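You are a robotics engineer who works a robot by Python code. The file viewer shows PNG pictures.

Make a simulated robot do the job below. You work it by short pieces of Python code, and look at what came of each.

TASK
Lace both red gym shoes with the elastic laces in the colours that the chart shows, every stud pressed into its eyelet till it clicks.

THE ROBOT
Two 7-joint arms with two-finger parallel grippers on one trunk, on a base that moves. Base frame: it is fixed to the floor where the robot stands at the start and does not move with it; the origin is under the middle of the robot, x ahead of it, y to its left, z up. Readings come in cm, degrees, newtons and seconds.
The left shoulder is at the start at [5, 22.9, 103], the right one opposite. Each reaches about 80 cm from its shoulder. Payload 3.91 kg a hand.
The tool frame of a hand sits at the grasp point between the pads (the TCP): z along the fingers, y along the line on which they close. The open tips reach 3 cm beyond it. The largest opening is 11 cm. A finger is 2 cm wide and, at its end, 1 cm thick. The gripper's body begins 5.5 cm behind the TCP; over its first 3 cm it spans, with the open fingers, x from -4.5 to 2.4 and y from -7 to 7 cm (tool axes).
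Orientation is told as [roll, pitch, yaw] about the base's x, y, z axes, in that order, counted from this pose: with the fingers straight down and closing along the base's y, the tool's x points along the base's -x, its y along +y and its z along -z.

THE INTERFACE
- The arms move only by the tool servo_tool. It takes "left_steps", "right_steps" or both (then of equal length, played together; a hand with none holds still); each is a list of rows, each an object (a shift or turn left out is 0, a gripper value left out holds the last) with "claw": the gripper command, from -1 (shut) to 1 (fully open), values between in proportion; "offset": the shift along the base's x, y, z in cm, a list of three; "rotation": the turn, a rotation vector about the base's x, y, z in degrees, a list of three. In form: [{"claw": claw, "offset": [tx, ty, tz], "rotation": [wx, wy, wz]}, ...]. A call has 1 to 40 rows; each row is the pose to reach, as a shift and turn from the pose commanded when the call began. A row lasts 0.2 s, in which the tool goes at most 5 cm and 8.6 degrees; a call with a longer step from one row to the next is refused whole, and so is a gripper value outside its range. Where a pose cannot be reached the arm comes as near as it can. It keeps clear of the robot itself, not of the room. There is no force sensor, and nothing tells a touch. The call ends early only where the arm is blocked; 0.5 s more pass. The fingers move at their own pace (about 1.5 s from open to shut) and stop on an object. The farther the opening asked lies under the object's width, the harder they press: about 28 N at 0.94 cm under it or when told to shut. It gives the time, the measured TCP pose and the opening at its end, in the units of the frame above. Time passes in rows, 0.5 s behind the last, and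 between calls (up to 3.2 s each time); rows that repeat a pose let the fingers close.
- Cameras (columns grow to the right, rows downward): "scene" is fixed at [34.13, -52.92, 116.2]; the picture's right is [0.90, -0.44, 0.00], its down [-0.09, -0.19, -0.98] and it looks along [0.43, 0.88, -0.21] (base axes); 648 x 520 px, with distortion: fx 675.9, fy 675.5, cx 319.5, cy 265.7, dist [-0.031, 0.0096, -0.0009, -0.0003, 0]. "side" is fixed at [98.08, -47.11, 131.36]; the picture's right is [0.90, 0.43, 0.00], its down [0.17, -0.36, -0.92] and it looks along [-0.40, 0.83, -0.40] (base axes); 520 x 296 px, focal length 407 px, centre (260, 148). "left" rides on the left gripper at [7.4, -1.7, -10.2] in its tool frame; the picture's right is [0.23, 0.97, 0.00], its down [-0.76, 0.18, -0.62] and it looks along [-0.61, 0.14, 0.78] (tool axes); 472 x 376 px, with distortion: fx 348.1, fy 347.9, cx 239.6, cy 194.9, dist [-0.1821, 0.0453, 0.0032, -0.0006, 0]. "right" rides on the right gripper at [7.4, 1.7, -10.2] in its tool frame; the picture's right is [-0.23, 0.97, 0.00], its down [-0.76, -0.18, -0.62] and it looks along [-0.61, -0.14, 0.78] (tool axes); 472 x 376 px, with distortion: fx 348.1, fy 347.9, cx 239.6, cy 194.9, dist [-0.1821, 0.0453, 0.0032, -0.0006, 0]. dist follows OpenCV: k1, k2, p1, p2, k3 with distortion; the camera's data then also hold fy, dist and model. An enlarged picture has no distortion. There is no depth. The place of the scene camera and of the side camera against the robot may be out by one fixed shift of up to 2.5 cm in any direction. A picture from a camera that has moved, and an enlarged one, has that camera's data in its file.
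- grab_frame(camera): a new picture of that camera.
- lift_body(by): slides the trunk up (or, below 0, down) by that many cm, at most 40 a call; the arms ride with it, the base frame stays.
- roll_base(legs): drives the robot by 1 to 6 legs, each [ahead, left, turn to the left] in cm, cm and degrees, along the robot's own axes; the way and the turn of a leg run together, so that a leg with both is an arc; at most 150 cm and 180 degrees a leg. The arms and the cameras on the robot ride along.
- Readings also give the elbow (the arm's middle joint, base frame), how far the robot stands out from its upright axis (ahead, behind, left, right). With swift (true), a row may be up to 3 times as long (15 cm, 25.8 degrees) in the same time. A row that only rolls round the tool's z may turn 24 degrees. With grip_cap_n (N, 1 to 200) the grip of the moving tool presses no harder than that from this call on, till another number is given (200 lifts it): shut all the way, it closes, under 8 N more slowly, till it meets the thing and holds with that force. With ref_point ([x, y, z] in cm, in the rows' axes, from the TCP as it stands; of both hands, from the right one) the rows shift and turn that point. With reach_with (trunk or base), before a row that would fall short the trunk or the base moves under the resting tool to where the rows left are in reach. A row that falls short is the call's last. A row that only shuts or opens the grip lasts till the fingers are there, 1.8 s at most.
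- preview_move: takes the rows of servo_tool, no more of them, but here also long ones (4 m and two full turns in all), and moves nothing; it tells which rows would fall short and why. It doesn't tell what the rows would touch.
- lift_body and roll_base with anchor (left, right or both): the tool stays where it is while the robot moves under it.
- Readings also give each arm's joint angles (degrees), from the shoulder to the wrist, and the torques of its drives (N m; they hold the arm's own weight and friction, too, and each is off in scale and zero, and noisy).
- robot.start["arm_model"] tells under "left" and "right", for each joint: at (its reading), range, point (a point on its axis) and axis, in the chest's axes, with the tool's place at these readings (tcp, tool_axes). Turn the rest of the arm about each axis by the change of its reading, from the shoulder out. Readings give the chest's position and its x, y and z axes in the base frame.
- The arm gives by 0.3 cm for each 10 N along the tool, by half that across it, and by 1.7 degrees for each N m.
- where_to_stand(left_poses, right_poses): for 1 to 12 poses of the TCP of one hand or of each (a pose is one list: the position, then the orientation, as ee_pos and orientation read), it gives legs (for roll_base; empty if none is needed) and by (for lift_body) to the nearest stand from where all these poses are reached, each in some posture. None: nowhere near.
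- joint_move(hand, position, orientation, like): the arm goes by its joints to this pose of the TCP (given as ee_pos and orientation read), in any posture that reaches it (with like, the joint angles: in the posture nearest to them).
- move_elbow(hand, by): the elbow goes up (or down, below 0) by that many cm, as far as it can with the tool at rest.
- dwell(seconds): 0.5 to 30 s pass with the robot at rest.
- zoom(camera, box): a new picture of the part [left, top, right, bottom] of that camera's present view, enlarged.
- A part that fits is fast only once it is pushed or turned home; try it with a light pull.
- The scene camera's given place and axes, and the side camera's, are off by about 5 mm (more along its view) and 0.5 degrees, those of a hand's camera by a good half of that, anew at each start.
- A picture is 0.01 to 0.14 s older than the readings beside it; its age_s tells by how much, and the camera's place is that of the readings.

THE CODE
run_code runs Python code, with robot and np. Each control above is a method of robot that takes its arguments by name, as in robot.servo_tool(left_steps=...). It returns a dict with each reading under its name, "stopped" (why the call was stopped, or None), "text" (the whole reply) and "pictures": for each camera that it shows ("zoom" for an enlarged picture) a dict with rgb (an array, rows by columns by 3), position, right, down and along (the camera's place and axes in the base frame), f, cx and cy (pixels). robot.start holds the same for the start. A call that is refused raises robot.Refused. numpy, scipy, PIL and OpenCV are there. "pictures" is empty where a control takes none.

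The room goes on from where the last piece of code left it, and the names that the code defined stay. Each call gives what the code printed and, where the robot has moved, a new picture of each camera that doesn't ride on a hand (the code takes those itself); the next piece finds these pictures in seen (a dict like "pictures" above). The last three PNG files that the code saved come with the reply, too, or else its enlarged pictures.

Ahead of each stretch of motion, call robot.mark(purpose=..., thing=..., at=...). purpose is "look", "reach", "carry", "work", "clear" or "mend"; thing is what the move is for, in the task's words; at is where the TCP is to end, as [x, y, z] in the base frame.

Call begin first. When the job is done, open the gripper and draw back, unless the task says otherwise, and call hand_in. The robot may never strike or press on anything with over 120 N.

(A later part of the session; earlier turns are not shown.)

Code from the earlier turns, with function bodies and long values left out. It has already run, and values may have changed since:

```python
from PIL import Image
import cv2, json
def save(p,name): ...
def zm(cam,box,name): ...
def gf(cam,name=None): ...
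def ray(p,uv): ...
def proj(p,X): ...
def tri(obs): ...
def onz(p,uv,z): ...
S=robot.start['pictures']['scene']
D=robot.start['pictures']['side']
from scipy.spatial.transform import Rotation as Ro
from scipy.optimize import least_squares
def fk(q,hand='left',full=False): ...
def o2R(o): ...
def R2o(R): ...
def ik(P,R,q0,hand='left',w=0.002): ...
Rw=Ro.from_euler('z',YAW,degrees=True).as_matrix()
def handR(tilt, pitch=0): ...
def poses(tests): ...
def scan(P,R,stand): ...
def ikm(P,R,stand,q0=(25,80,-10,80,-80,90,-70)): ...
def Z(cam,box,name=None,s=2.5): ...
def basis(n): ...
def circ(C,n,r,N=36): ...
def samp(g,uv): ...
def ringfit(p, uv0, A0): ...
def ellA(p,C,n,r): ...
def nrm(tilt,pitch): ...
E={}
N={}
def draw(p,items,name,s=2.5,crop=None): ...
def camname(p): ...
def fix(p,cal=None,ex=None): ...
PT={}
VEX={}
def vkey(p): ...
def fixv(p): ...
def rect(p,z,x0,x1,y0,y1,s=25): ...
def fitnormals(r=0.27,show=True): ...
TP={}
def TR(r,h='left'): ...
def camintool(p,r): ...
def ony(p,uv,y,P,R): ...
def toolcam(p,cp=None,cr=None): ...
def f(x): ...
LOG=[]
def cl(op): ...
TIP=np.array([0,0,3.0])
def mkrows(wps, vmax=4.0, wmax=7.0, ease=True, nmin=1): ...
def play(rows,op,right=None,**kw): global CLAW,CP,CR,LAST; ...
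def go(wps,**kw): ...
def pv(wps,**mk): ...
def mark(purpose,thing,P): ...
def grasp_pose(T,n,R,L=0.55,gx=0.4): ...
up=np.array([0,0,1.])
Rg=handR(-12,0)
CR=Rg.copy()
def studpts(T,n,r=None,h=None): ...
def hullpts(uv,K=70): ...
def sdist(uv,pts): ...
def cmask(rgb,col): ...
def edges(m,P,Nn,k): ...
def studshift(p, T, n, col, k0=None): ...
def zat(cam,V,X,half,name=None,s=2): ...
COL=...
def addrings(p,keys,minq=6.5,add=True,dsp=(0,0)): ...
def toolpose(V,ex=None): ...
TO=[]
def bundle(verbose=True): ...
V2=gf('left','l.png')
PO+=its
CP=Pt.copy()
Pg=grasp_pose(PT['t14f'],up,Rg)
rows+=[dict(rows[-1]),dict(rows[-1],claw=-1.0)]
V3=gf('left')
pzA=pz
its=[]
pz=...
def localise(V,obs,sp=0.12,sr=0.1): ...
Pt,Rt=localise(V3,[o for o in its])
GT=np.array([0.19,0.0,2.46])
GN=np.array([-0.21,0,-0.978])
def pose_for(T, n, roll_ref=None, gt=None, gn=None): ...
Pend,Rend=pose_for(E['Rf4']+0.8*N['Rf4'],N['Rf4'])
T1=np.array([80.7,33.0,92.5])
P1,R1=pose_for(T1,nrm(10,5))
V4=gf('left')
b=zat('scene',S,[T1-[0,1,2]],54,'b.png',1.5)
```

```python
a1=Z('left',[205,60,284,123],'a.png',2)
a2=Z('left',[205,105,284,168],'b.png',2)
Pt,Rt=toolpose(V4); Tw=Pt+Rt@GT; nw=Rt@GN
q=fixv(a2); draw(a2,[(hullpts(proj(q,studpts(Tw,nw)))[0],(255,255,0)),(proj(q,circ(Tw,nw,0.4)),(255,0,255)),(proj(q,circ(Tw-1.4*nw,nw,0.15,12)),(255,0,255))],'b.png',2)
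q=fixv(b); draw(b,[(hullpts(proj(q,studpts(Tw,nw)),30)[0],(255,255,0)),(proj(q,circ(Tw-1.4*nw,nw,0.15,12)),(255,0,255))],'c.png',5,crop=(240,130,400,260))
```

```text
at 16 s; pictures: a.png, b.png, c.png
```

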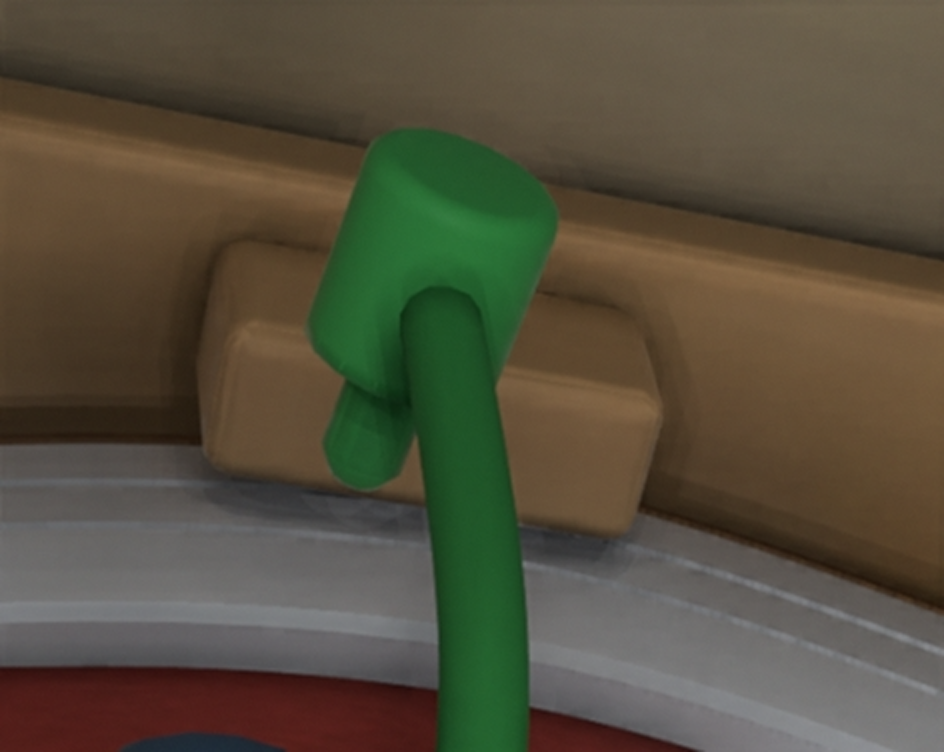

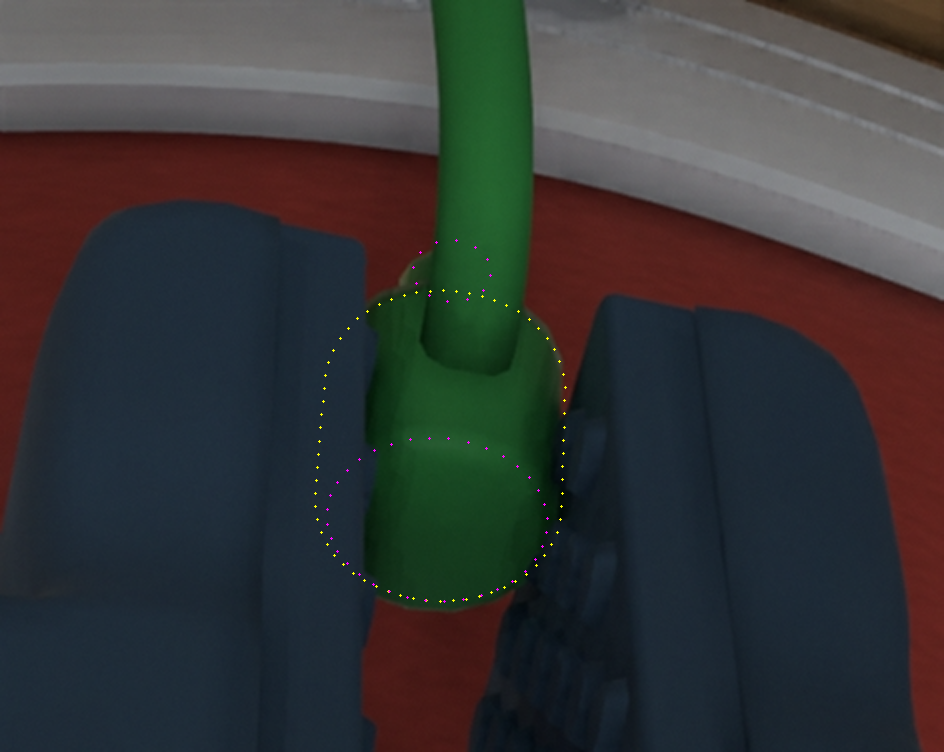

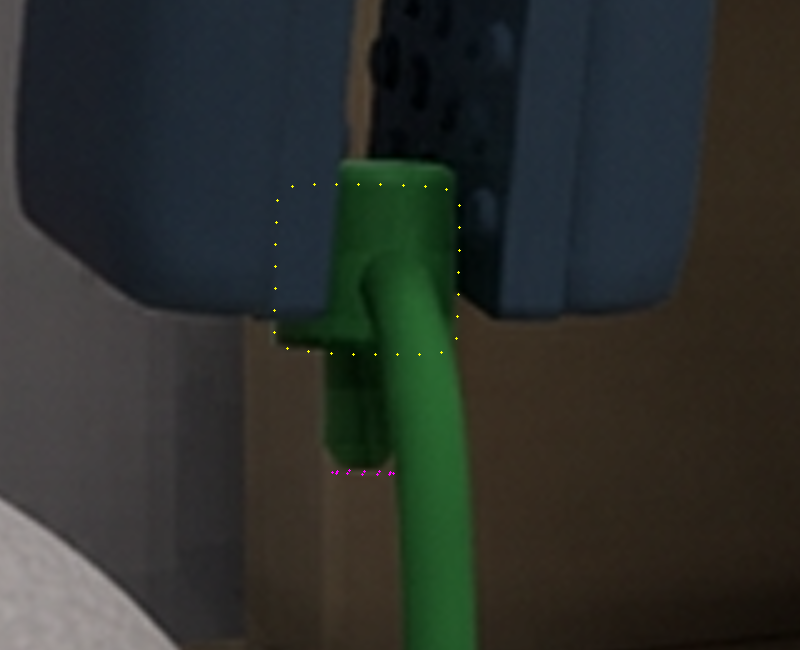

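```python
SH=0.9; PL=0.6
GT=np.array([0.17,0.0,2.44])
# mirror symmetry: average the eyelet axes
for i in range(5):
    for a_,b_ in (('Rn','Lf'),('Ln','Rf')):
        t,p_=TP[a_+str(i)]; t2,p2=TP[b_+str(i)]; t=0.7*t-0.3*t2; p_=0.7*p_+0.3*p2
        N[a_+str(i)]=nrm(t,p_); N[b_+str(i)]=nrm(-t,p_); TP[a_+str(i)]=np.array([t,p_]); TP[b_+str(i)]=np.array([-t,p_])
print({k:TP[k].round(0) for k in TP})
print(np.array([CP-np.array(r['left_ee_pos']) for CP,CR,r in LOG]))
k='Rf4'
CP=CP+[0.05,-0.15,0]
Ph,Rh=pose_for(E[k]+(SH+PL+0.5)*N[k],N[k])
wps=[(Ph+Rw@[0,-2.5,4.0],Rh,None),(Ph,Rh,None)]
go(wps,vmax=2.2)
V5=gf('left')
a=Z('left',[170,50,370,210],'a.png',2.5)
b=zat('scene',S,[E[k]],54,'b.png',1.5)
c=zat('side',D,[E[k]],44,'c.png',2)
```

```text
{'Lf0': array([44.,  8.]), 'Lf1': array([40., 15.]), 'Lf2': array([34., 15.]), 'Lf3': array([28., 16.]), 'Lf4': array([24., 18.]), 'Ln0': array([-55.,  19.]), 'Ln1': array([-54.,  16.]), 'Ln2': array([-48.,  12.]), 'Ln3': array([-41.,  11.]), 'Ln4': array([-33.,  14.]), 'Rf0': array([55., 19.]), 'Rf1': array([54., 16.]), 'Rf2': array([48., 12.]), 'Rf3': array([41., 11.]), 'Rf4': array([33., 14.]), 'Rn0': array([-44.,   8.]), 'Rn1': array([-40.,  15.]), 'Rn2': array([-34.,  15.]), 'Rn3': array([-28.,  16.]), 'Rn4': array([-24.,  18.])}
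[[ 0.02 -0.08  0.03]
 [-0.09  0.2   0.1 ]
 [-0.14  0.34 -0.08]]
t 17.8 rows 7 stop None | read-cmd [-0.1  -0.35 -0.05] [ 0.17 -0.03 -0.09] open 0.71 q [91.0, 60.6, -105.0, 72.7, -61.9, 84.1, -84.7] elbow [58.23, 60.71, 114.72]
left {'position': array([ 84.58,  41.83, 102.34]), 'right': array([-0.97,  0.03,  0.25]), 'down': array([0.11, 0.94, 0.32]), 'along': array([-0.23,  0.34, -0.91]), 'f': 348.1, 'cx': 239.6, 'cy': 194.9, 'fy': 347.9, 'dist': array([-0.18,  0.05,  0.  , -0.  ,  0.  ]), 'model': 'radial', 'age_s': 0.049}
at 18 s; pictures: scene, side, a.png, b.png, c.png
```

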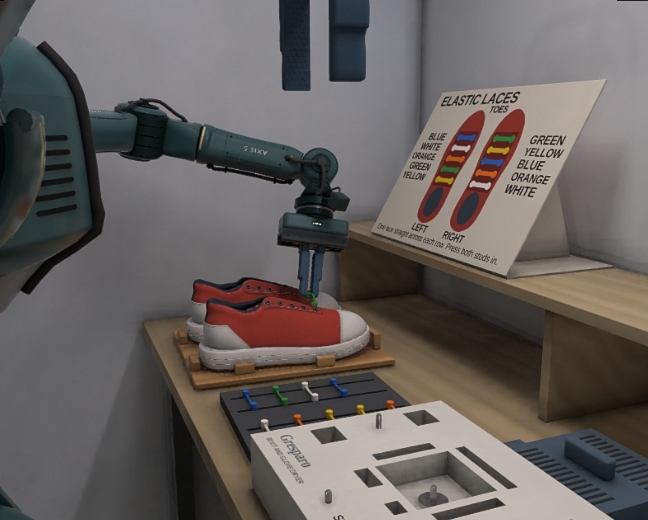

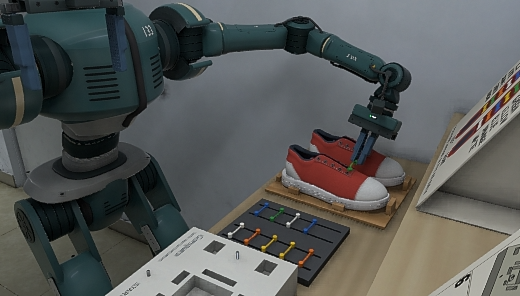

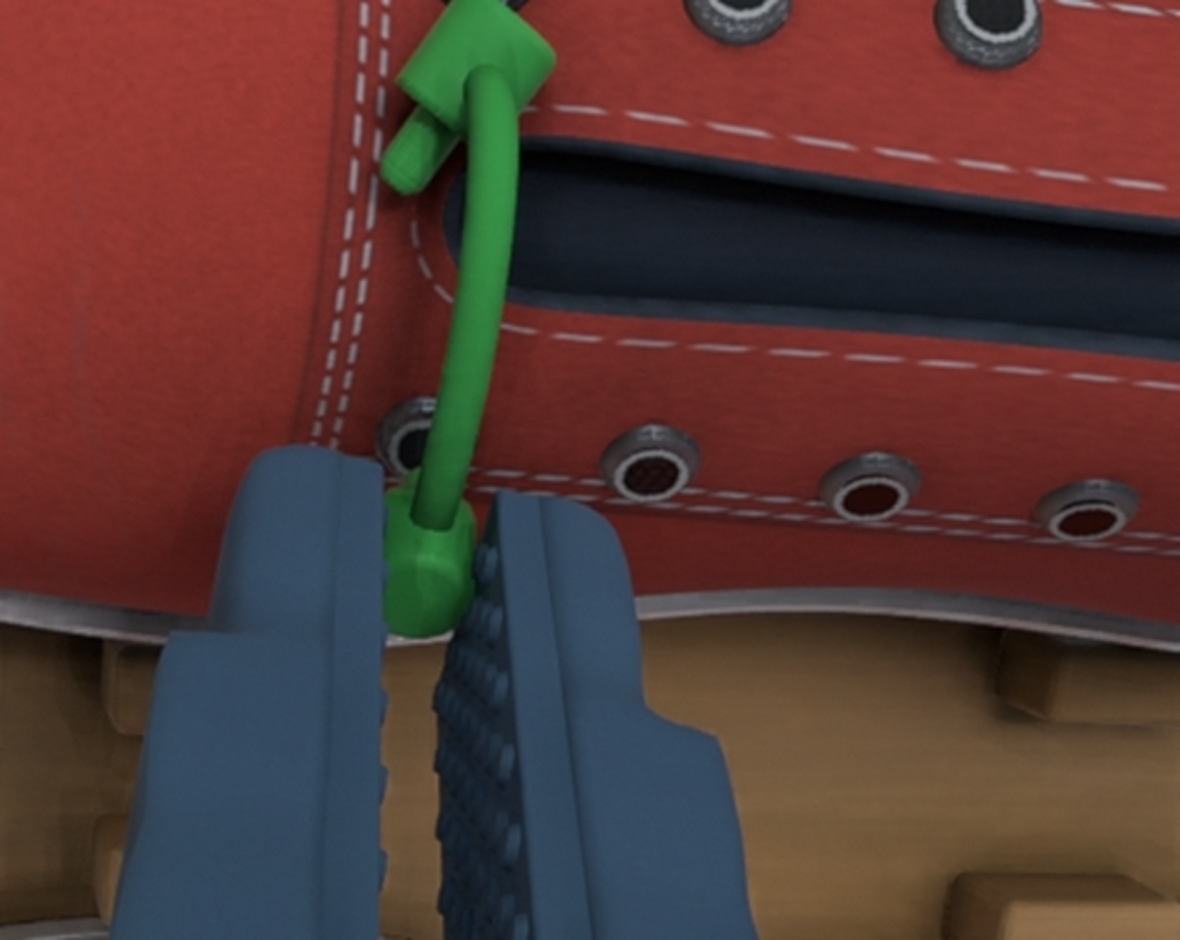

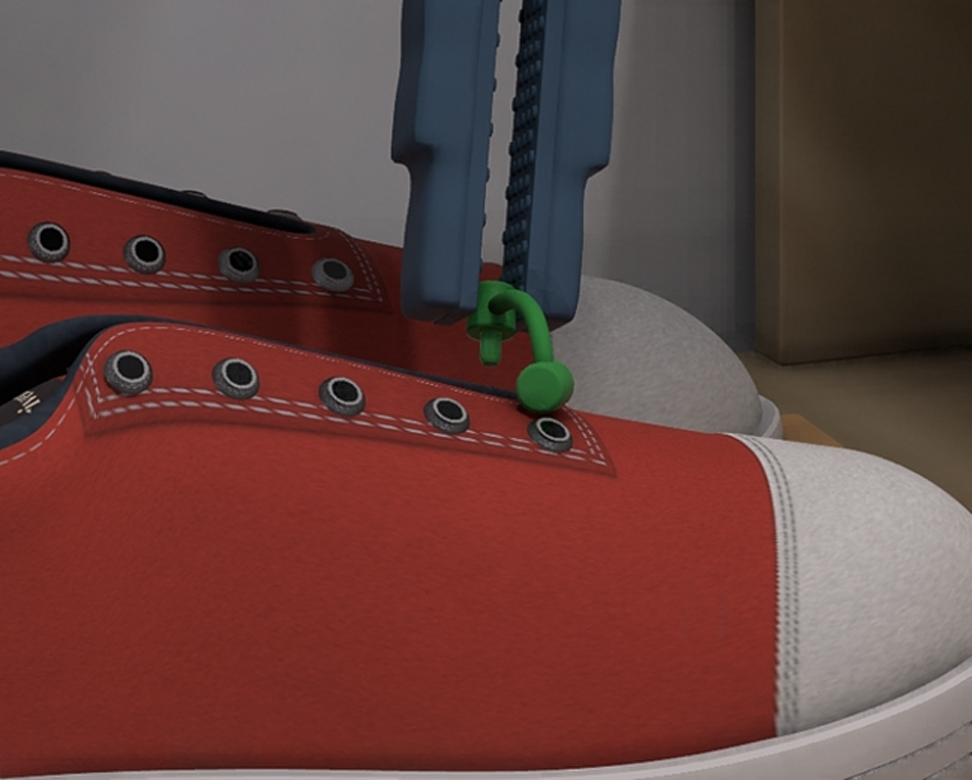

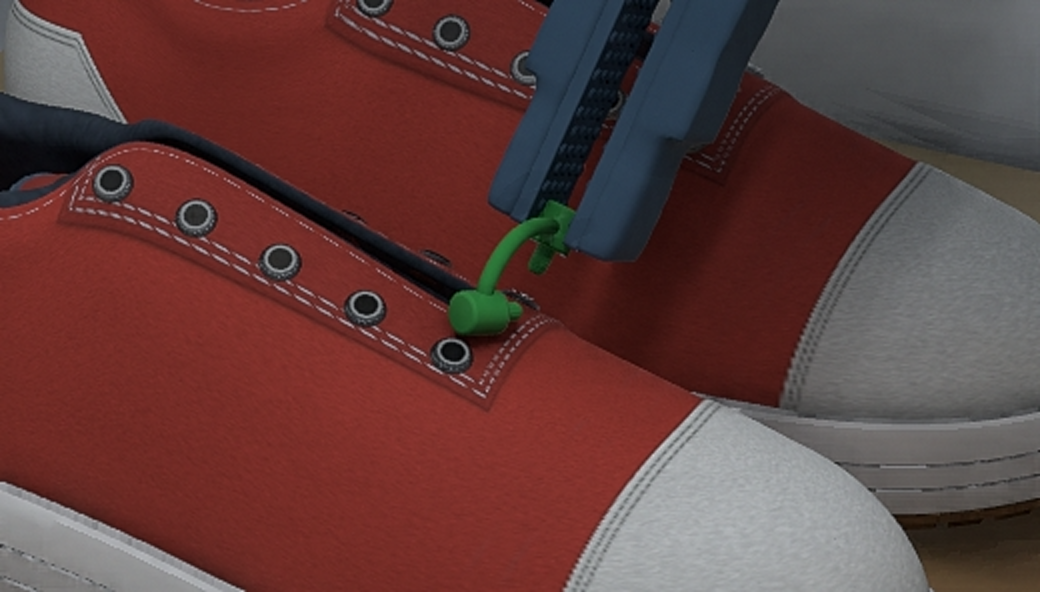

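```python
a5=a;b5=b;c5=c
pz=zat('left',V5,[E['Rf0'],E['Rf3']],75); it,_=addrings(pz,['Rf%d'%i for i in range(4)],minq=5.5); draw(pz,it,'a.png',2)
pz=zat('left',V5,[E['Rn0'],E['Rn3']],80); it,_=addrings(pz,['Rn%d'%i for i in range(4)]); draw(pz,it,'b.png',2)
keys=bundle()
for i in range(5): print(i,Rw.T@PT['Rn%d'%i],Rw.T@PT.get('Rf%d'%i,E['Rf4']),Rw.T@PT['Ln%d'%i])
Pt,Rt=toolpose(V5); print(Pt-CP,Ro.from_matrix(Rt@CR.T).as_rotvec(degrees=True))
tipw=Pt+Rt@(GT-(SH+PL)*GN); print('pin tip',tipw)
print(tri([(fix(b5),np.array([491,362])/1.5),(fix(c5),np.array([535,271])/2)]))
```

```text
Rf0 d [-11.7   -0.21] ax [18.38  7.58] [18.64  7.63] 7.0
Rf1 d [-10.22  -0.45] ax [17.75  7.97] [18.1   8.02] 7.2
Rf2 d [-8.16 -0.25] ax [17.47  9.53] [17.74  9.66] 7.6
Rf3 d [-6.53 -0.57] ax [17.27 11.58] [17.57 11.68] 8.1
Rn0 d [-12.89   4.  ] ax [15.99  9.5 ] [16.32  9.76] 8.6
Rn1 d [-10.99   3.8 ] ax [15.94 11.57] [16.52 11.72] 8.6
Rn2 d [-8.75  3.65] ax [15.7  13.08] [16.35 13.34] 8.8
Rn3 d [-6.54  3.74] ax [15.86 14.27] [16.3  14.61] 8.7
rms 0.44091614192020595 max 2.907285402963879 shift [ 0.91  0.89 -0.48]
scene [0.45 0.18 1.34 0.37 0.2  0.34] sd [0.17 0.17 0.18 0.1  0.1  0.08]
side [ 1.26  0.33  0.78 -0.17 -0.14 -0.04] sd [0.19 0.19 0.17 0.11 0.11 0.1 ]
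left [-0.15 -0.18 -0.24 -0.15  0.23  0.08] sd [0.03 0.03 0.03 0.09 0.1  0.08]
view corr [[ 0.04  0.03  0.02 -0.03  0.04 -0.02]
 [-0.01 -0.11  0.04  0.03 -0.06 -0.  ]
 [-0.06 -0.02  0.03  0.   -0.    0.02]
 [ 0.04 -0.04 -0.02  0.01  0.    0.  ]
 [ 0.04  0.04 -0.2   0.    0.04 -0.03]]
0 [66.66 49.87 89.07] [66.7  53.78 88.45] [66.77 63.38 88.43]
1 [68.58 49.87 88.77] [68.59 53.76 88.05] [68.66 63.37 88.04]
2 [70.48 49.87 88.28] [70.48 53.73 87.66] [70.56 63.38 87.64]
3 [72.38 49.88 87.76] [72.37 53.7  87.29] [72.45 63.39 87.28]
4 [74.28 49.88 87.23] [74.28 53.67 87.01] [74.36 63.4  86.93]
[-0.   -0.14  0.  ] [ 0.19 -0.15 -0.17]
pin tip [80.63 43.93 87.41]
(array([80.7 , 43.94, 87.43]), [0.008949023711240537, 0.008949023711243531])
at 18 s; pictures: a.png, b.png
```

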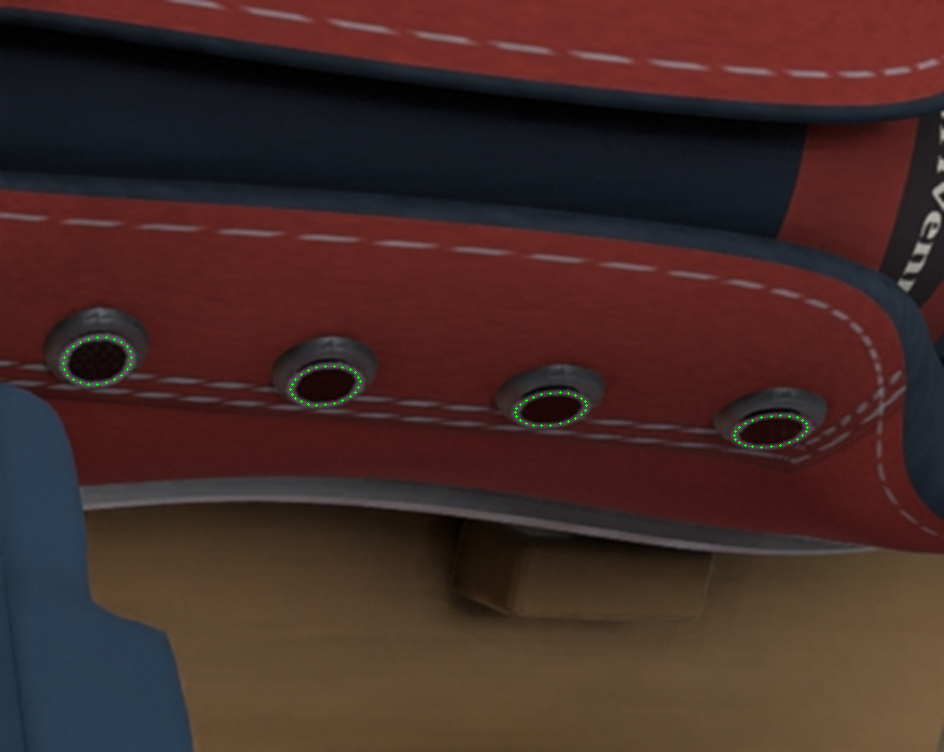

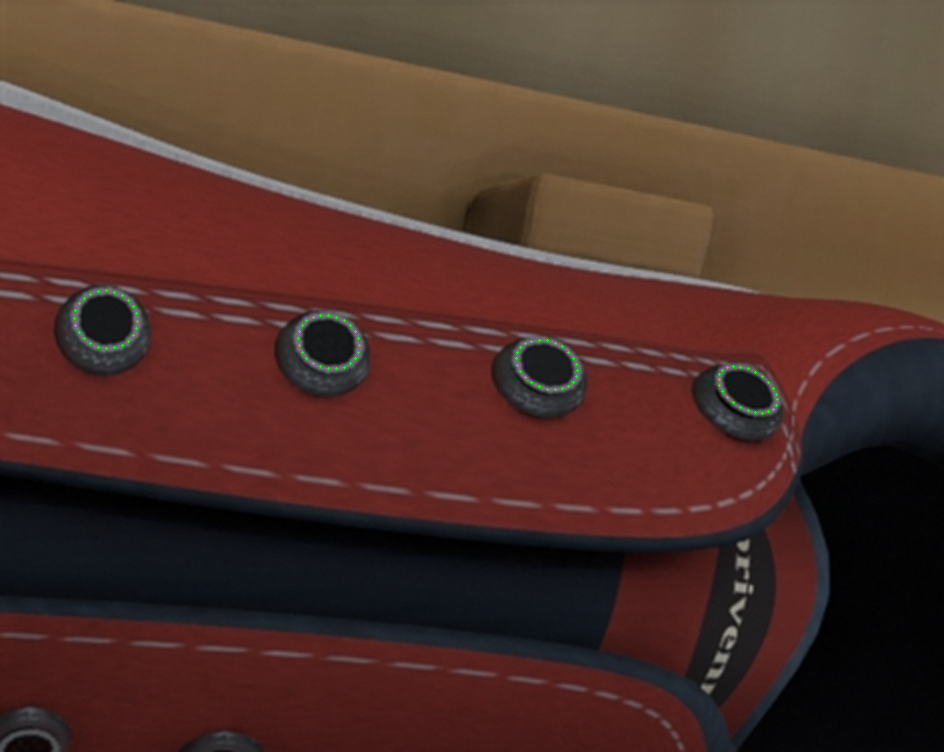

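```python
def updateE():
    for k in E:
        if k in PT: E[k]=PT[k].copy()
    if 'Rf4' not in PT: E['Rf4']=E['Rf3']+(E['Ln4']-E['Ln3'])+Rw@[0,-0.04,0]
    for i in range(5):
        k='Lf%d'%i
        if k not in PT:
            d=E['Rf%d'%i]-E['Rn%d'%i]; E[k]=E['Ln%d'%i]+d*[1,1,-1]
updateE()
CP=Pt+[0.02,0,0]; 
print('tip rel',(tipw-E[k:= 'Rf4'])@np.array(basis(N['Rf4'])).T)
def at_depth(k,h,n=None,**kw):
    # h: height of the pin's tip over the eyelet's rim along its axis
    n=N[k] if n is None else n
    return pose_for(E[k]+h*N[k]+(SH+PL)*n,n,**kw)
Pe,Re=at_depth(k,-PL-0.35)
mark('work','green lace: press its stud into the eyelet',Pe)
rows,op=mkrows([(*at_depth(k,0.25),None)],nmin=1)
def line(P0,P1,R,n,claw=None):
    rv=[round(float(x),3) for x in Ro.from_matrix(R@CR.T).as_rotvec(degrees=True)]
    out=[]
    for u in np.arange(1,n+1)/n:
        d=dict(offset=[round(float(x),3) for x in P0+(P1-P0)*u-CP],rotation=rv)
        if claw is not None: d['claw']=cl(claw)
        out.append(d)
    return out
P0=at_depth(k,0.25)[0]
rows+=line(P0,P0,Re,1)+line(P0,Pe,Re,5)
r=play(rows,0.0); print(r['left_joint torques'],LOG[-2][2]['left_joint torques'])
V6=gf('left')
a=Z('left',[190,60,330,190],'a.png',2)
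b=zat('scene',S,[E[k]],54,'b.png',1.5)
c=zat('side',D,[E[k]],44,'c.png',2)
```

```text
tip rel [-0.14 -0.    0.48]
t 19.6 rows 7 stop None | read-cmd [0.09 0.12 0.25] [-0.04 -0.08  0.15] open 0.71 q [89.7, 60.7, -105.0, 73.6, -62.1, 82.4, -84.3] elbow [58.5, 60.52, 114.55]
[8.8, -1.43, 4.41, 1.29, 0.9, -0.28, -0.1] [12.18, -0.16, 5.61, 0.04, 0.34, 0.04, -0.04]
left {'position': array([ 84.28,  41.54, 101.44]), 'right': array([-0.97,  0.03,  0.25]), 'down': array([0.11, 0.94, 0.31]), 'along': array([-0.23,  0.33, -0.92]), 'f': 348.1, 'cx': 239.6, 'cy': 194.9, 'fy': 347.9, 'dist': array([-0.18,  0.05,  0.  , -0.  ,  0.  ]), 'model': 'radial', 'age_s': 0.026}
at 20 s; pictures: scene, side, a.png, b.png, c.png
```

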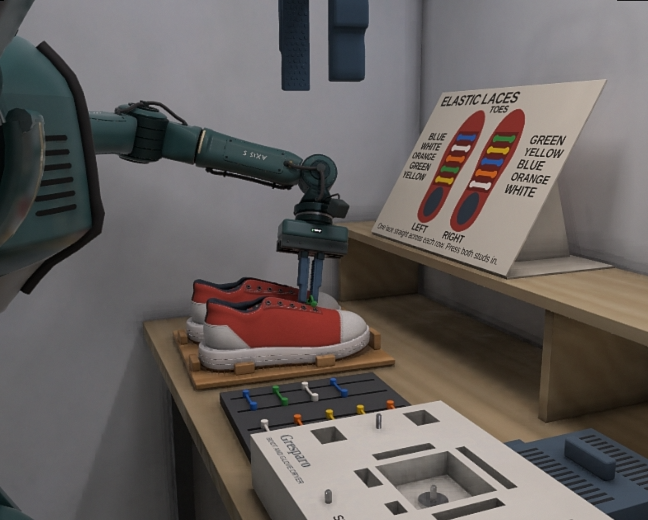

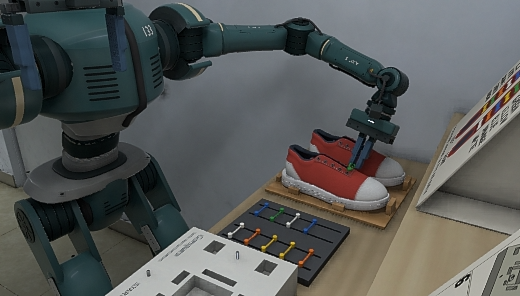

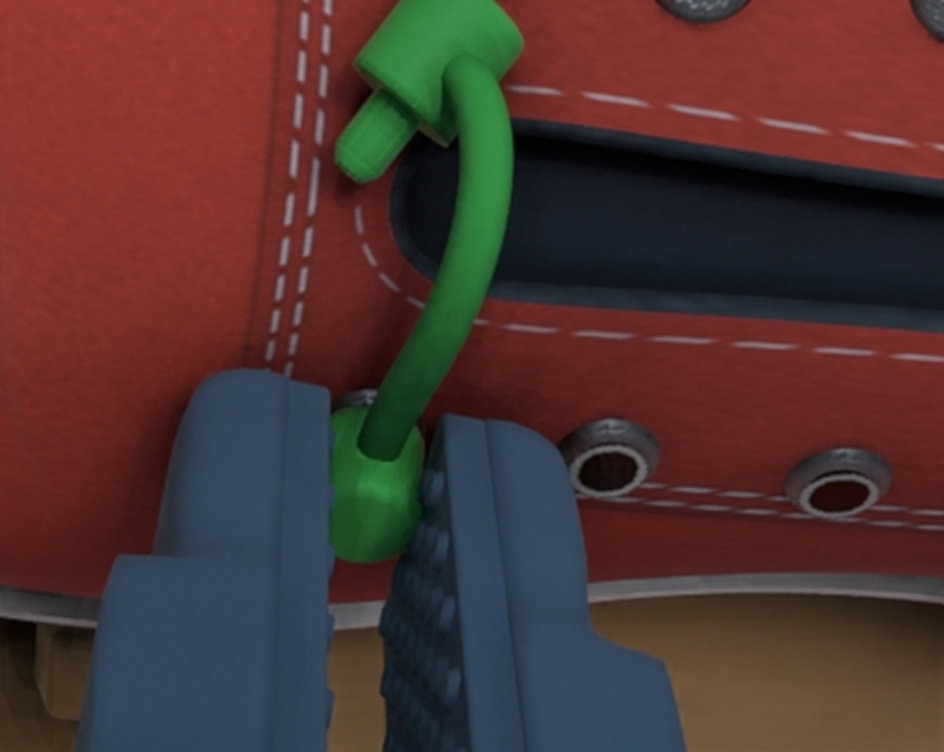

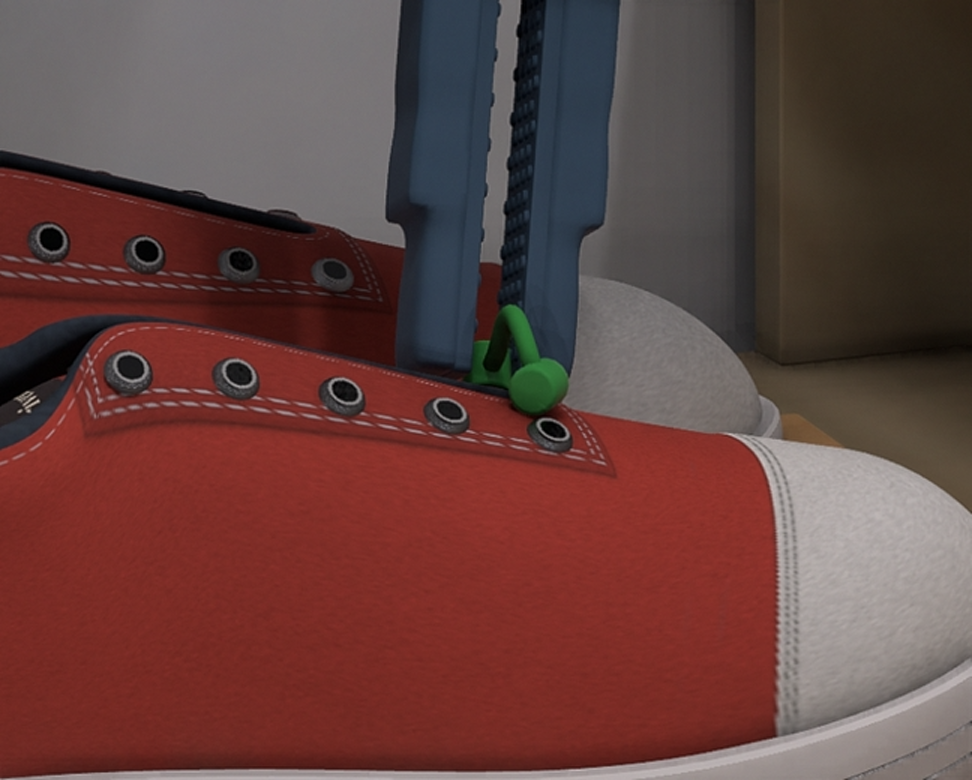

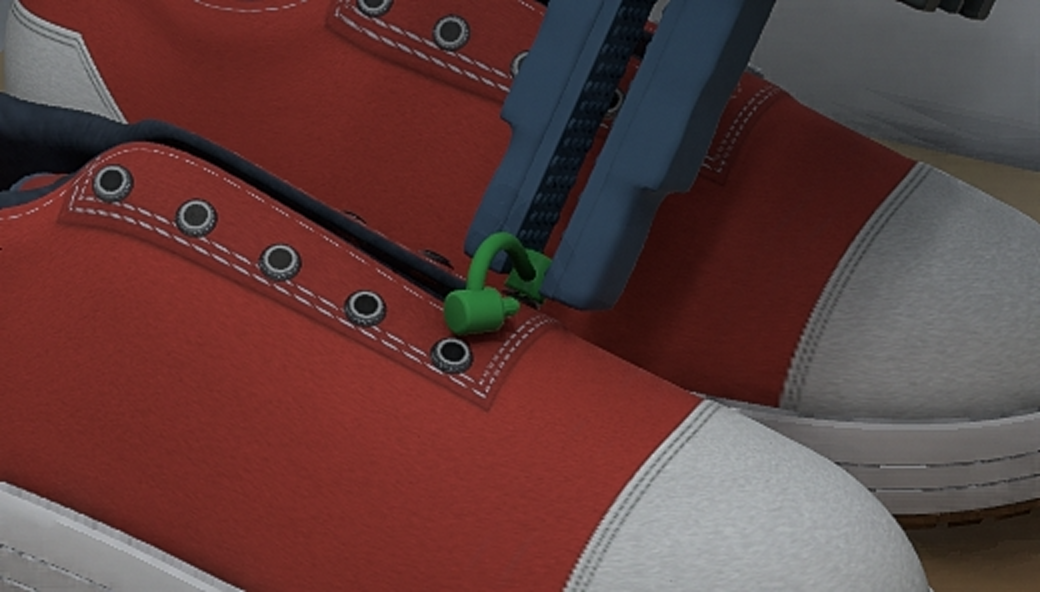

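```python
def jac(q):
    p0,R0_=fk(q); J=np.zeros((6,7))
    for i in range(7):
        dq=np.array(q,float); dq[i]+=0.01; p1,R1=fk(dq)
        J[:3,i]=(p1-p0+(R1-R0_)@TIP)/100/np.radians(0.01); J[3:,i]=Ro.from_matrix(R1@R0_.T).as_rotvec()/np.radians(0.01)
    return J
def force(r,r0):
    J=jac(r['left_joint angles'])[:3]; dt=np.array(r['left_joint torques'])-np.array(r0['left_joint torques'])
    wt=1/np.array([.5,.5,.35,.35,.12,.12,.1])
    F=np.linalg.lstsq(J.T*wt[:,None],dt*wt,rcond=None)[0]
    return np.array(r['chest axes']).T@F   # force that the hand exerts
def locE(V,keys,verbose=False,half=None,minq=6.5):
    obs=[]
    import io,contextlib
    W=472;H=376
    todo=[k for k in keys if (lambda c:12<c[0]<W-12 and 12<c[1]<215)(proj(fixv(V),E[k])[0])]
    for side in sorted({k[:2] for k in todo}):
        ks=[k for k in todo if k[:2]==side]; cs=proj(fixv(V),[E[k] for k in ks]); 
        hw=max(45,np.ptp(cs[:,0])/2+22,(np.ptp(cs[:,1])/2+22)*W/H); c=(cs.min(0)+cs.max(0))/2; hh=hw*H/W; c=np.clip(c,[hw,hh],[W-hw,H-hh])
        pz=Z('left',[c[0]-hw,c[1]-hh,c[0]+hw,c[1]+hh])
        buf=io.StringIO()
        with contextlib.redirect_stdout(buf): it,res=addrings(pz,ks,add=False,minq=minq)
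        if verbose: print(buf.getvalue())
        for k,c,A in res:
            s1=np.linalg.svd(A)[1]; s0=np.linalg.svd(ellA(fixv(pz),E[k],N[k],0.277))[1]
            if abs(s1[0]/s0[0]-1)<0.1 and abs(s1[1]-s0[1])<0.12*s0[0]: obs.append((pz,k,c,0.4+0.01*s1[0],A))
    def f(x): return np.r_[np.concatenate([(proj(fix(p,None,x),E[k])[0]-uv)/s for p,k,uv,s,A in obs]),x[:3]/0.12,x[3:]/0.1]
    s=least_squares(f,np.zeros(6),loss='soft_l1',f_scale=2); VEX[vkey(V)]=s.x
    Pt,Rt=toolpose(V); print('loc',[o[1] for o in obs],'ex',s.x,'maxres',np.abs(s.fun[:-6]).max().round(1),'true-cmd',Pt-CP,Ro.from_matrix(Rt@CR.T).as_rotvec(degrees=True))
    return Pt,Rt,obs
def rel(X,k):
    a,b,n=basis(N[k]); d=np.array(X)-E[k]; return np.array([d@-b,d@a,d@n])  # toe-ward, across (+y), height
def overlay(p,T,n,name,s=2,extra=[],crop=None):
    q=fixv(p)
    draw(p,[(hullpts(proj(q,studpts(T,n)),50)[0],(255,255,0)),(proj(q,circ(T,n,0.4,24)),(255,0,255)),(proj(q,circ(T-(SH+PL-0.08)*n,n,0.18,12)),(0,255,255))]+extra,name,s,crop)
Pt,Rt,obs=locE(V6,['Rf0','Rf1','Rf2','Rf3','Rn0','Rn1','Rn2','Rn3'])
print('underside rel',rel(Pt+Rt@(GT-SH*GN),'Rf4'),'force',force(LOG[-1][2],LOG[-2][2]))
pz=Z('left',[205,105,284,168]); overlay(pz,Pt+Rt@GT,Rt@GN,'a.png')
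overlay(c,E['Rf4']+SH*N['Rf4'],N['Rf4'],'b.png',6,crop=(200,100,320,190))
```

```text
loc ['Rf0', 'Rf1', 'Rf2', 'Rf3', 'Rn0', 'Rn1', 'Rn2', 'Rn3'] ex [ 0.03 -0.05 -0.13  0.    0.04 -0.06] maxres 0.3 true-cmd [0.09 0.21 0.23] [ 0.01 -0.25  0.01]
underside rel [ 0.01  0.05 -0.03] force [-1.23 -4.74 -6.46]
at 20 s; pictures: a.png, b.png
```

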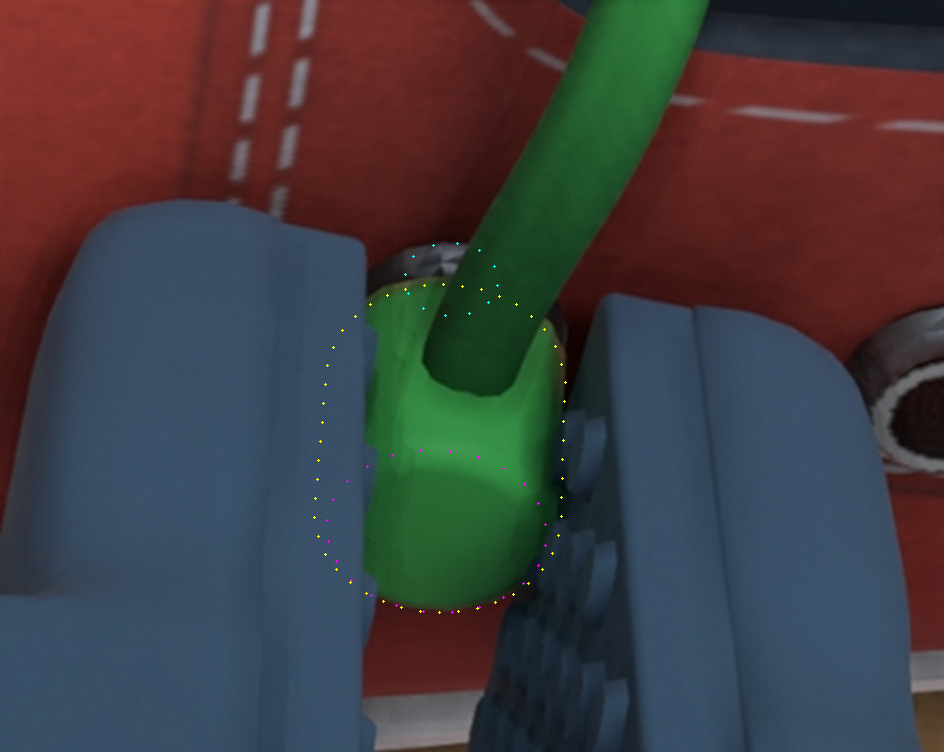

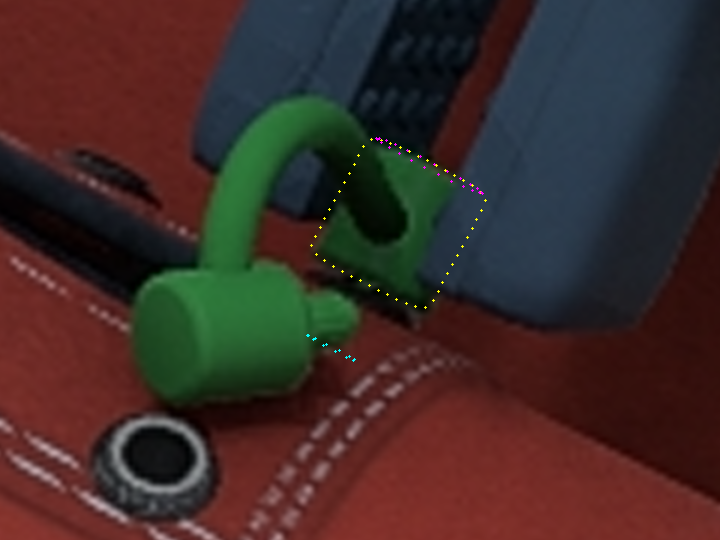

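```python
rfree=LOG[-2][2]; k='Rf4'
Pp,Rp=at_depth(k,-PL+0.13)
mark('work','green lace: light pull on its stud',Pp)
r=play(line(CP,Pp,Rp,2),0.0)
V7=gf('left')
Pt,Rt,obs=locE(V7,['Rf0','Rf1','Rf2','Rf3','Rn0','Rn1','Rn2','Rn3'])
print('underside rel',rel(Pt+Rt@(GT-SH*GN),'Rf4'),'force',force(r,rfree), force(r,rfree)@N[k])
pz=Z('left',[205,105,284,168]); overlay(pz,Pt+Rt@GT,Rt@GN,'a.png')
c=zat('side',D,[E[k]],44)
overlay(c,E['Rf4']+SH*N['Rf4'],N['Rf4'],'b.png',6,crop=(200,100,320,190))
```

```text
t 20.2 rows 2 stop None | read-cmd [-0.03 -0.12 -0.15] [-0.01  0.1  -0.12] open 0.71 q [89.7, 60.7, -104.9, 73.4, -61.9, 82.7, -84.5] elbow [58.41, 60.31, 114.35]
left {'position': array([ 84.4 ,  41.53, 101.42]), 'right': array([-0.97,  0.03,  0.26]), 'down': array([0.11, 0.94, 0.31]), 'along': array([-0.23,  0.33, -0.92]), 'f': 348.1, 'cx': 239.6, 'cy': 194.9, 'fy': 347.9, 'dist': array([-0.18,  0.05,  0.  , -0.  ,  0.  ]), 'model': 'radial', 'age_s': 0.024}
loc ['Rf0', 'Rf1', 'Rf2', 'Rf3', 'Rn0', 'Rn1', 'Rn2', 'Rn3'] ex [ 0.1  -0.02 -0.1   0.02  0.02 -0.01] maxres 0.4 true-cmd [-0.04 -0.03 -0.17] [-0.13  0.01 -0.1 ]
underside rel [ 0.01  0.06 -0.04] force [-0.04  1.73  3.05] 3.354638535501288
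at 20 s; pictures: scene, side, a.png, b.png
```

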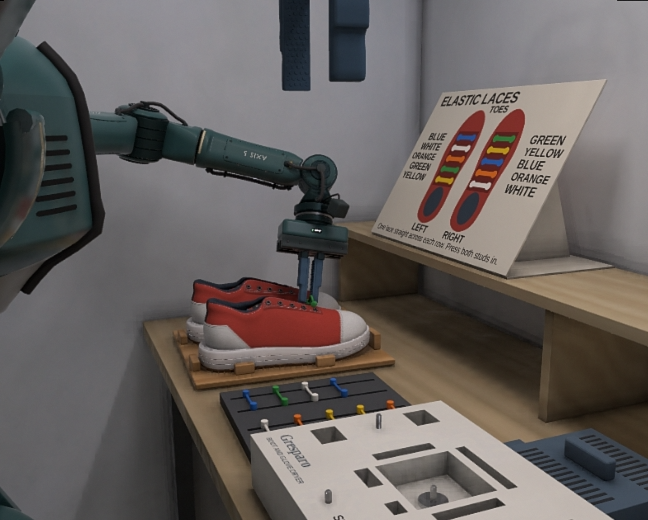

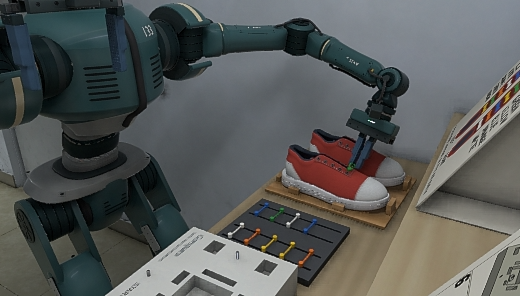

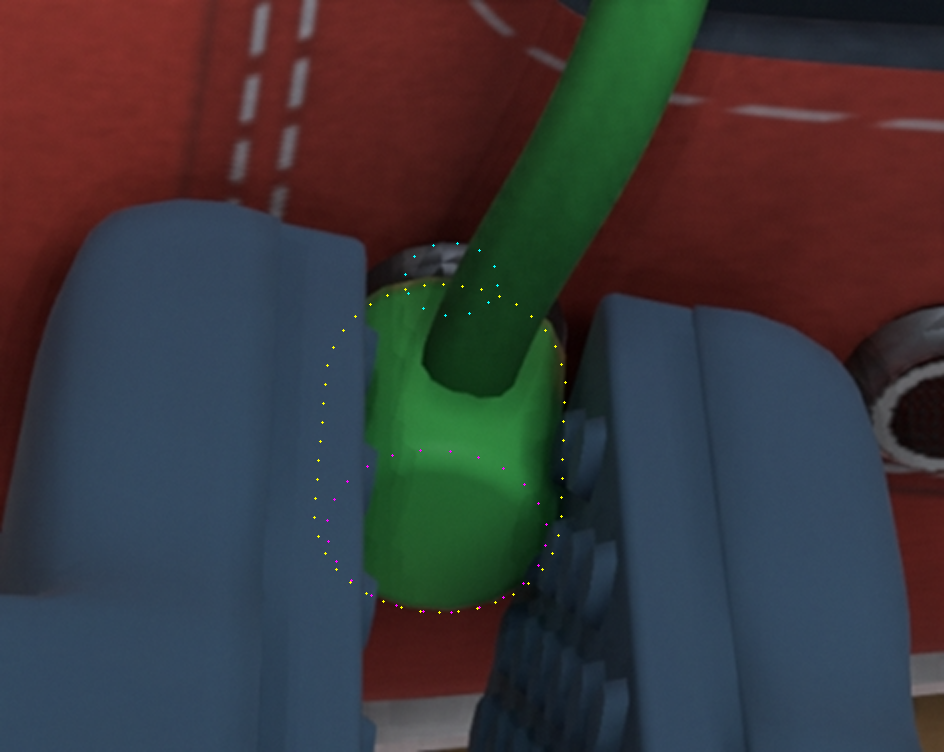

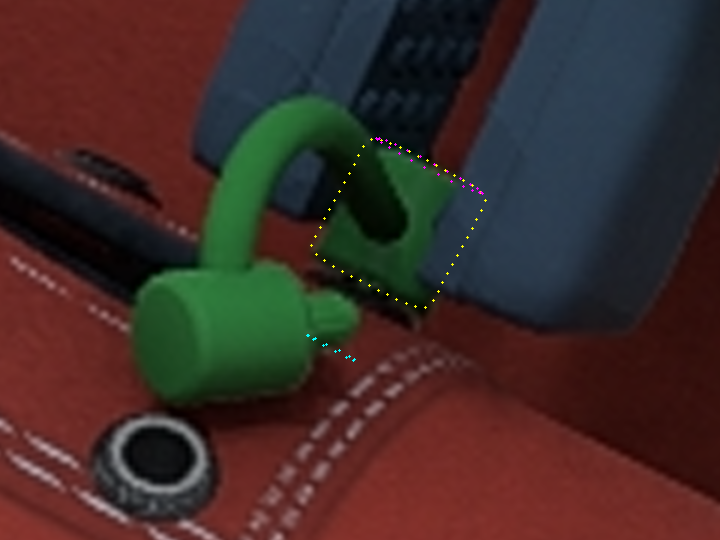

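```python
def pinpts(T,n):
    n=np.array(n)/np.linalg.norm(n)
    return np.vstack([circ(T-SH*n,n,0.16,16),circ(T-(SH+PL-0.15)*n,n,0.18,16),circ(T-(SH+PL-0.03)*n,n,0.13,16),circ(T-(SH+PL)*n,n,0.07,16)])
def fingerocc(q,uv,X,Pt,Rt,op):
    # true where a finger lies in front of depth X at these pixels
    out=np.zeros(len(uv),bool); o=np.array(q['position']); 
    d=((uv[:,0]-q['cx'])/q['f'])[:,None]*q['right']+((uv[:,1]-q['cy'])/q['f'])[:,None]*q['down']+q['along']
    tmax=(X-o)@q['along']+0.45; ot=Rt.T@(o-Pt); dt=d@Rt
    for s in (1,-1):
        ys=sorted([s*(op/2-0.04),s*(op/2+1.15)]); lo=np.array([-1.05,ys[0],-5]); hi=np.array([1.05,ys[1],3.05])
        t1=(lo-ot)/dt; t2=(hi-ot)/dt; tn=np.minimum(t1,t2).max(1); tf=np.maximum(t1,t2).min(1)
        out|=(tn<tf)&(tn<tmax)
    return out
def fitstud(pics,T,n,col,hand=None,ks=(0.3,0.2,0.12,0.06,0.04),prior=None,verbose=True):
    T=np.array(T,float); n=np.array(n,float)/np.linalg.norm(n)
    qs=[fixv(p) for p in pics]; ms=[cmask(p['rgb'],col) for p in pics]
    for kk in ks:
        Es=[]
        for q,m in zip(qs,ms):
            pxcm=q['f']/((T-q['position'])@q['along']); k=kk*pxcm+0.5
            uh=proj(q,studpts(T,n)); up_=proj(q,pinpts(T,n))
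            P,Nn=hullpts(uh,60); ok=sdist(up_,P)>1; eh,_=edges(m,P[ok],Nn[ok],k)
            P,Nn=hullpts(up_,30); ok=sdist(uh,P)>1.5; ep,_=edges(m,P[ok],Nn[ok],k) if ok.any() else (np.zeros((0,2)),0)
            if hand is not None:
                eh=eh[~fingerocc(q,eh,T-0.45*n,*hand)]; ep=ep[~fingerocc(q,ep,T-0.8*n,*hand)]
            Es.append((eh,ep,max(0.6,0.012*pxcm),k))
        a_,b_,_=basis(n); C=T-0.6*n
        def un(x): nn=n+x[3]*a_+x[4]*b_; nn/=np.linalg.norm(nn); return C+x[:3]+0.6*nn,nn
        def f(x):
            TT,nn=un(x); hp=studpts(TT,nn); pp=pinpts(TT,nn); out=[]
            for q,(eh,ep,sg,k) in zip(qs,Es):
                sg=max(sg,k/4)
                if len(eh): out.append(sdist(proj(q,hp),eh)/sg)
                if len(ep): out.append(sdist(proj(q,pp),ep)/sg)
            out.append(x[:3]/0.5); out.append(x[3:]/0.5)
            if prior is not None: out.append(prior(TT,nn))
            return np.concatenate(out)
        s=least_squares(f,np.zeros(5),loss='cauchy',f_scale=1.0,diff_step=None,x_scale=0.1,max_nfev=15)
        T,n=un(s.x)
    inl=int((np.abs(s.fun)<1.5).sum())
    if verbose: print('fit T',T,'n',n,'tilt/pitch',tp(n),'edges',[(len(e[0]),len(e[1])) for e in Es],'inliers',inl)
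    fitstud.Es=Es; fitstud.inl=inl
    return T,n
def tp(n):
    m=Rw.T@n; return np.array([np.degrees(np.arcsin(m[1])),np.degrees(np.arctan2(m[0],m[2]))]).round(1)
def montage(pics,T,n,name,half=1.6,size=420,Es=None,dots=True,ctr=None):
    ims=[]
    for j,p in enumerate(pics):
        q=fixv(p); C=T-0.6*n if ctr is None else ctr; c=proj(q,C)[0]; pxcm=q['f']/((C-q['position'])@q['along']); s=size/(2*half*pxcm)
        M=np.array([[s,0,size/2-s*c[0]],[0,s,size/2-s*c[1]]]); im=cv2.warpAffine(p['rgb'],M,(size,size),flags=cv2.INTER_CUBIC)
        im=(255*(im/255.)**0.75).astype(np.uint8)
        if dots:
            uh=proj(q,studpts(T,n)); P=hullpts(proj(q,pinpts(T,n)),24)[0]
            items=[(hullpts(uh,44)[0],(255,255,255)),(P,(0,255,255)),(proj(q,circ(T,n,0.4,20)),(255,0,255))]
            for pts,colr in items:
                for u in pts: cv2.circle(im,tuple(int(round(x)) for x in M@np.r_[u,1]),1,colr,-1)
        ims.append(im)
    Image.fromarray(np.hstack(ims)).save(name)
Xb=np.array([80.1,40.9,88.0])
pb=[zat('left',V7,[Xb],55),zat('scene',S,[Xb],54),zat('side',D,[Xb],44)]
T0=tri([(fix(b),np.array([535,389])/1.5),(fix(c),np.array([172,338])/6+[200,100])]); print(T0)
tip0=tri([(fixv(a),np.array([349,170])/2),(fix(c),np.array([350,316])/6+[200,100])]); print(tip0)
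TB,nB=fitstud(pb,T0[0],T0[0]-tip0[0],'green')
montage(pb,TB,nB,'a.png'); print(Rw.T@TB,Rw.T@nB, Rw.T@(TB-0.45*nB))
```

```text
(array([79.93, 40.54, 87.84]), [0.011402300488135406, 0.011402300488136265])
(array([80.83, 41.68, 87.69]), [0.030570426716704374, 0.030570426716685677])
fit T [79.85 40.57 87.86] n [-0.65 -0.75  0.11] tilt/pitch [-56.1 -78.9] edges [(43, 23), (43, 0), (37, 13)] inliers 129
[74.05 50.39 87.86] [-0.55 -0.83  0.11] [74.29 50.76 87.81]
at 20 s; pictures: a.png
```

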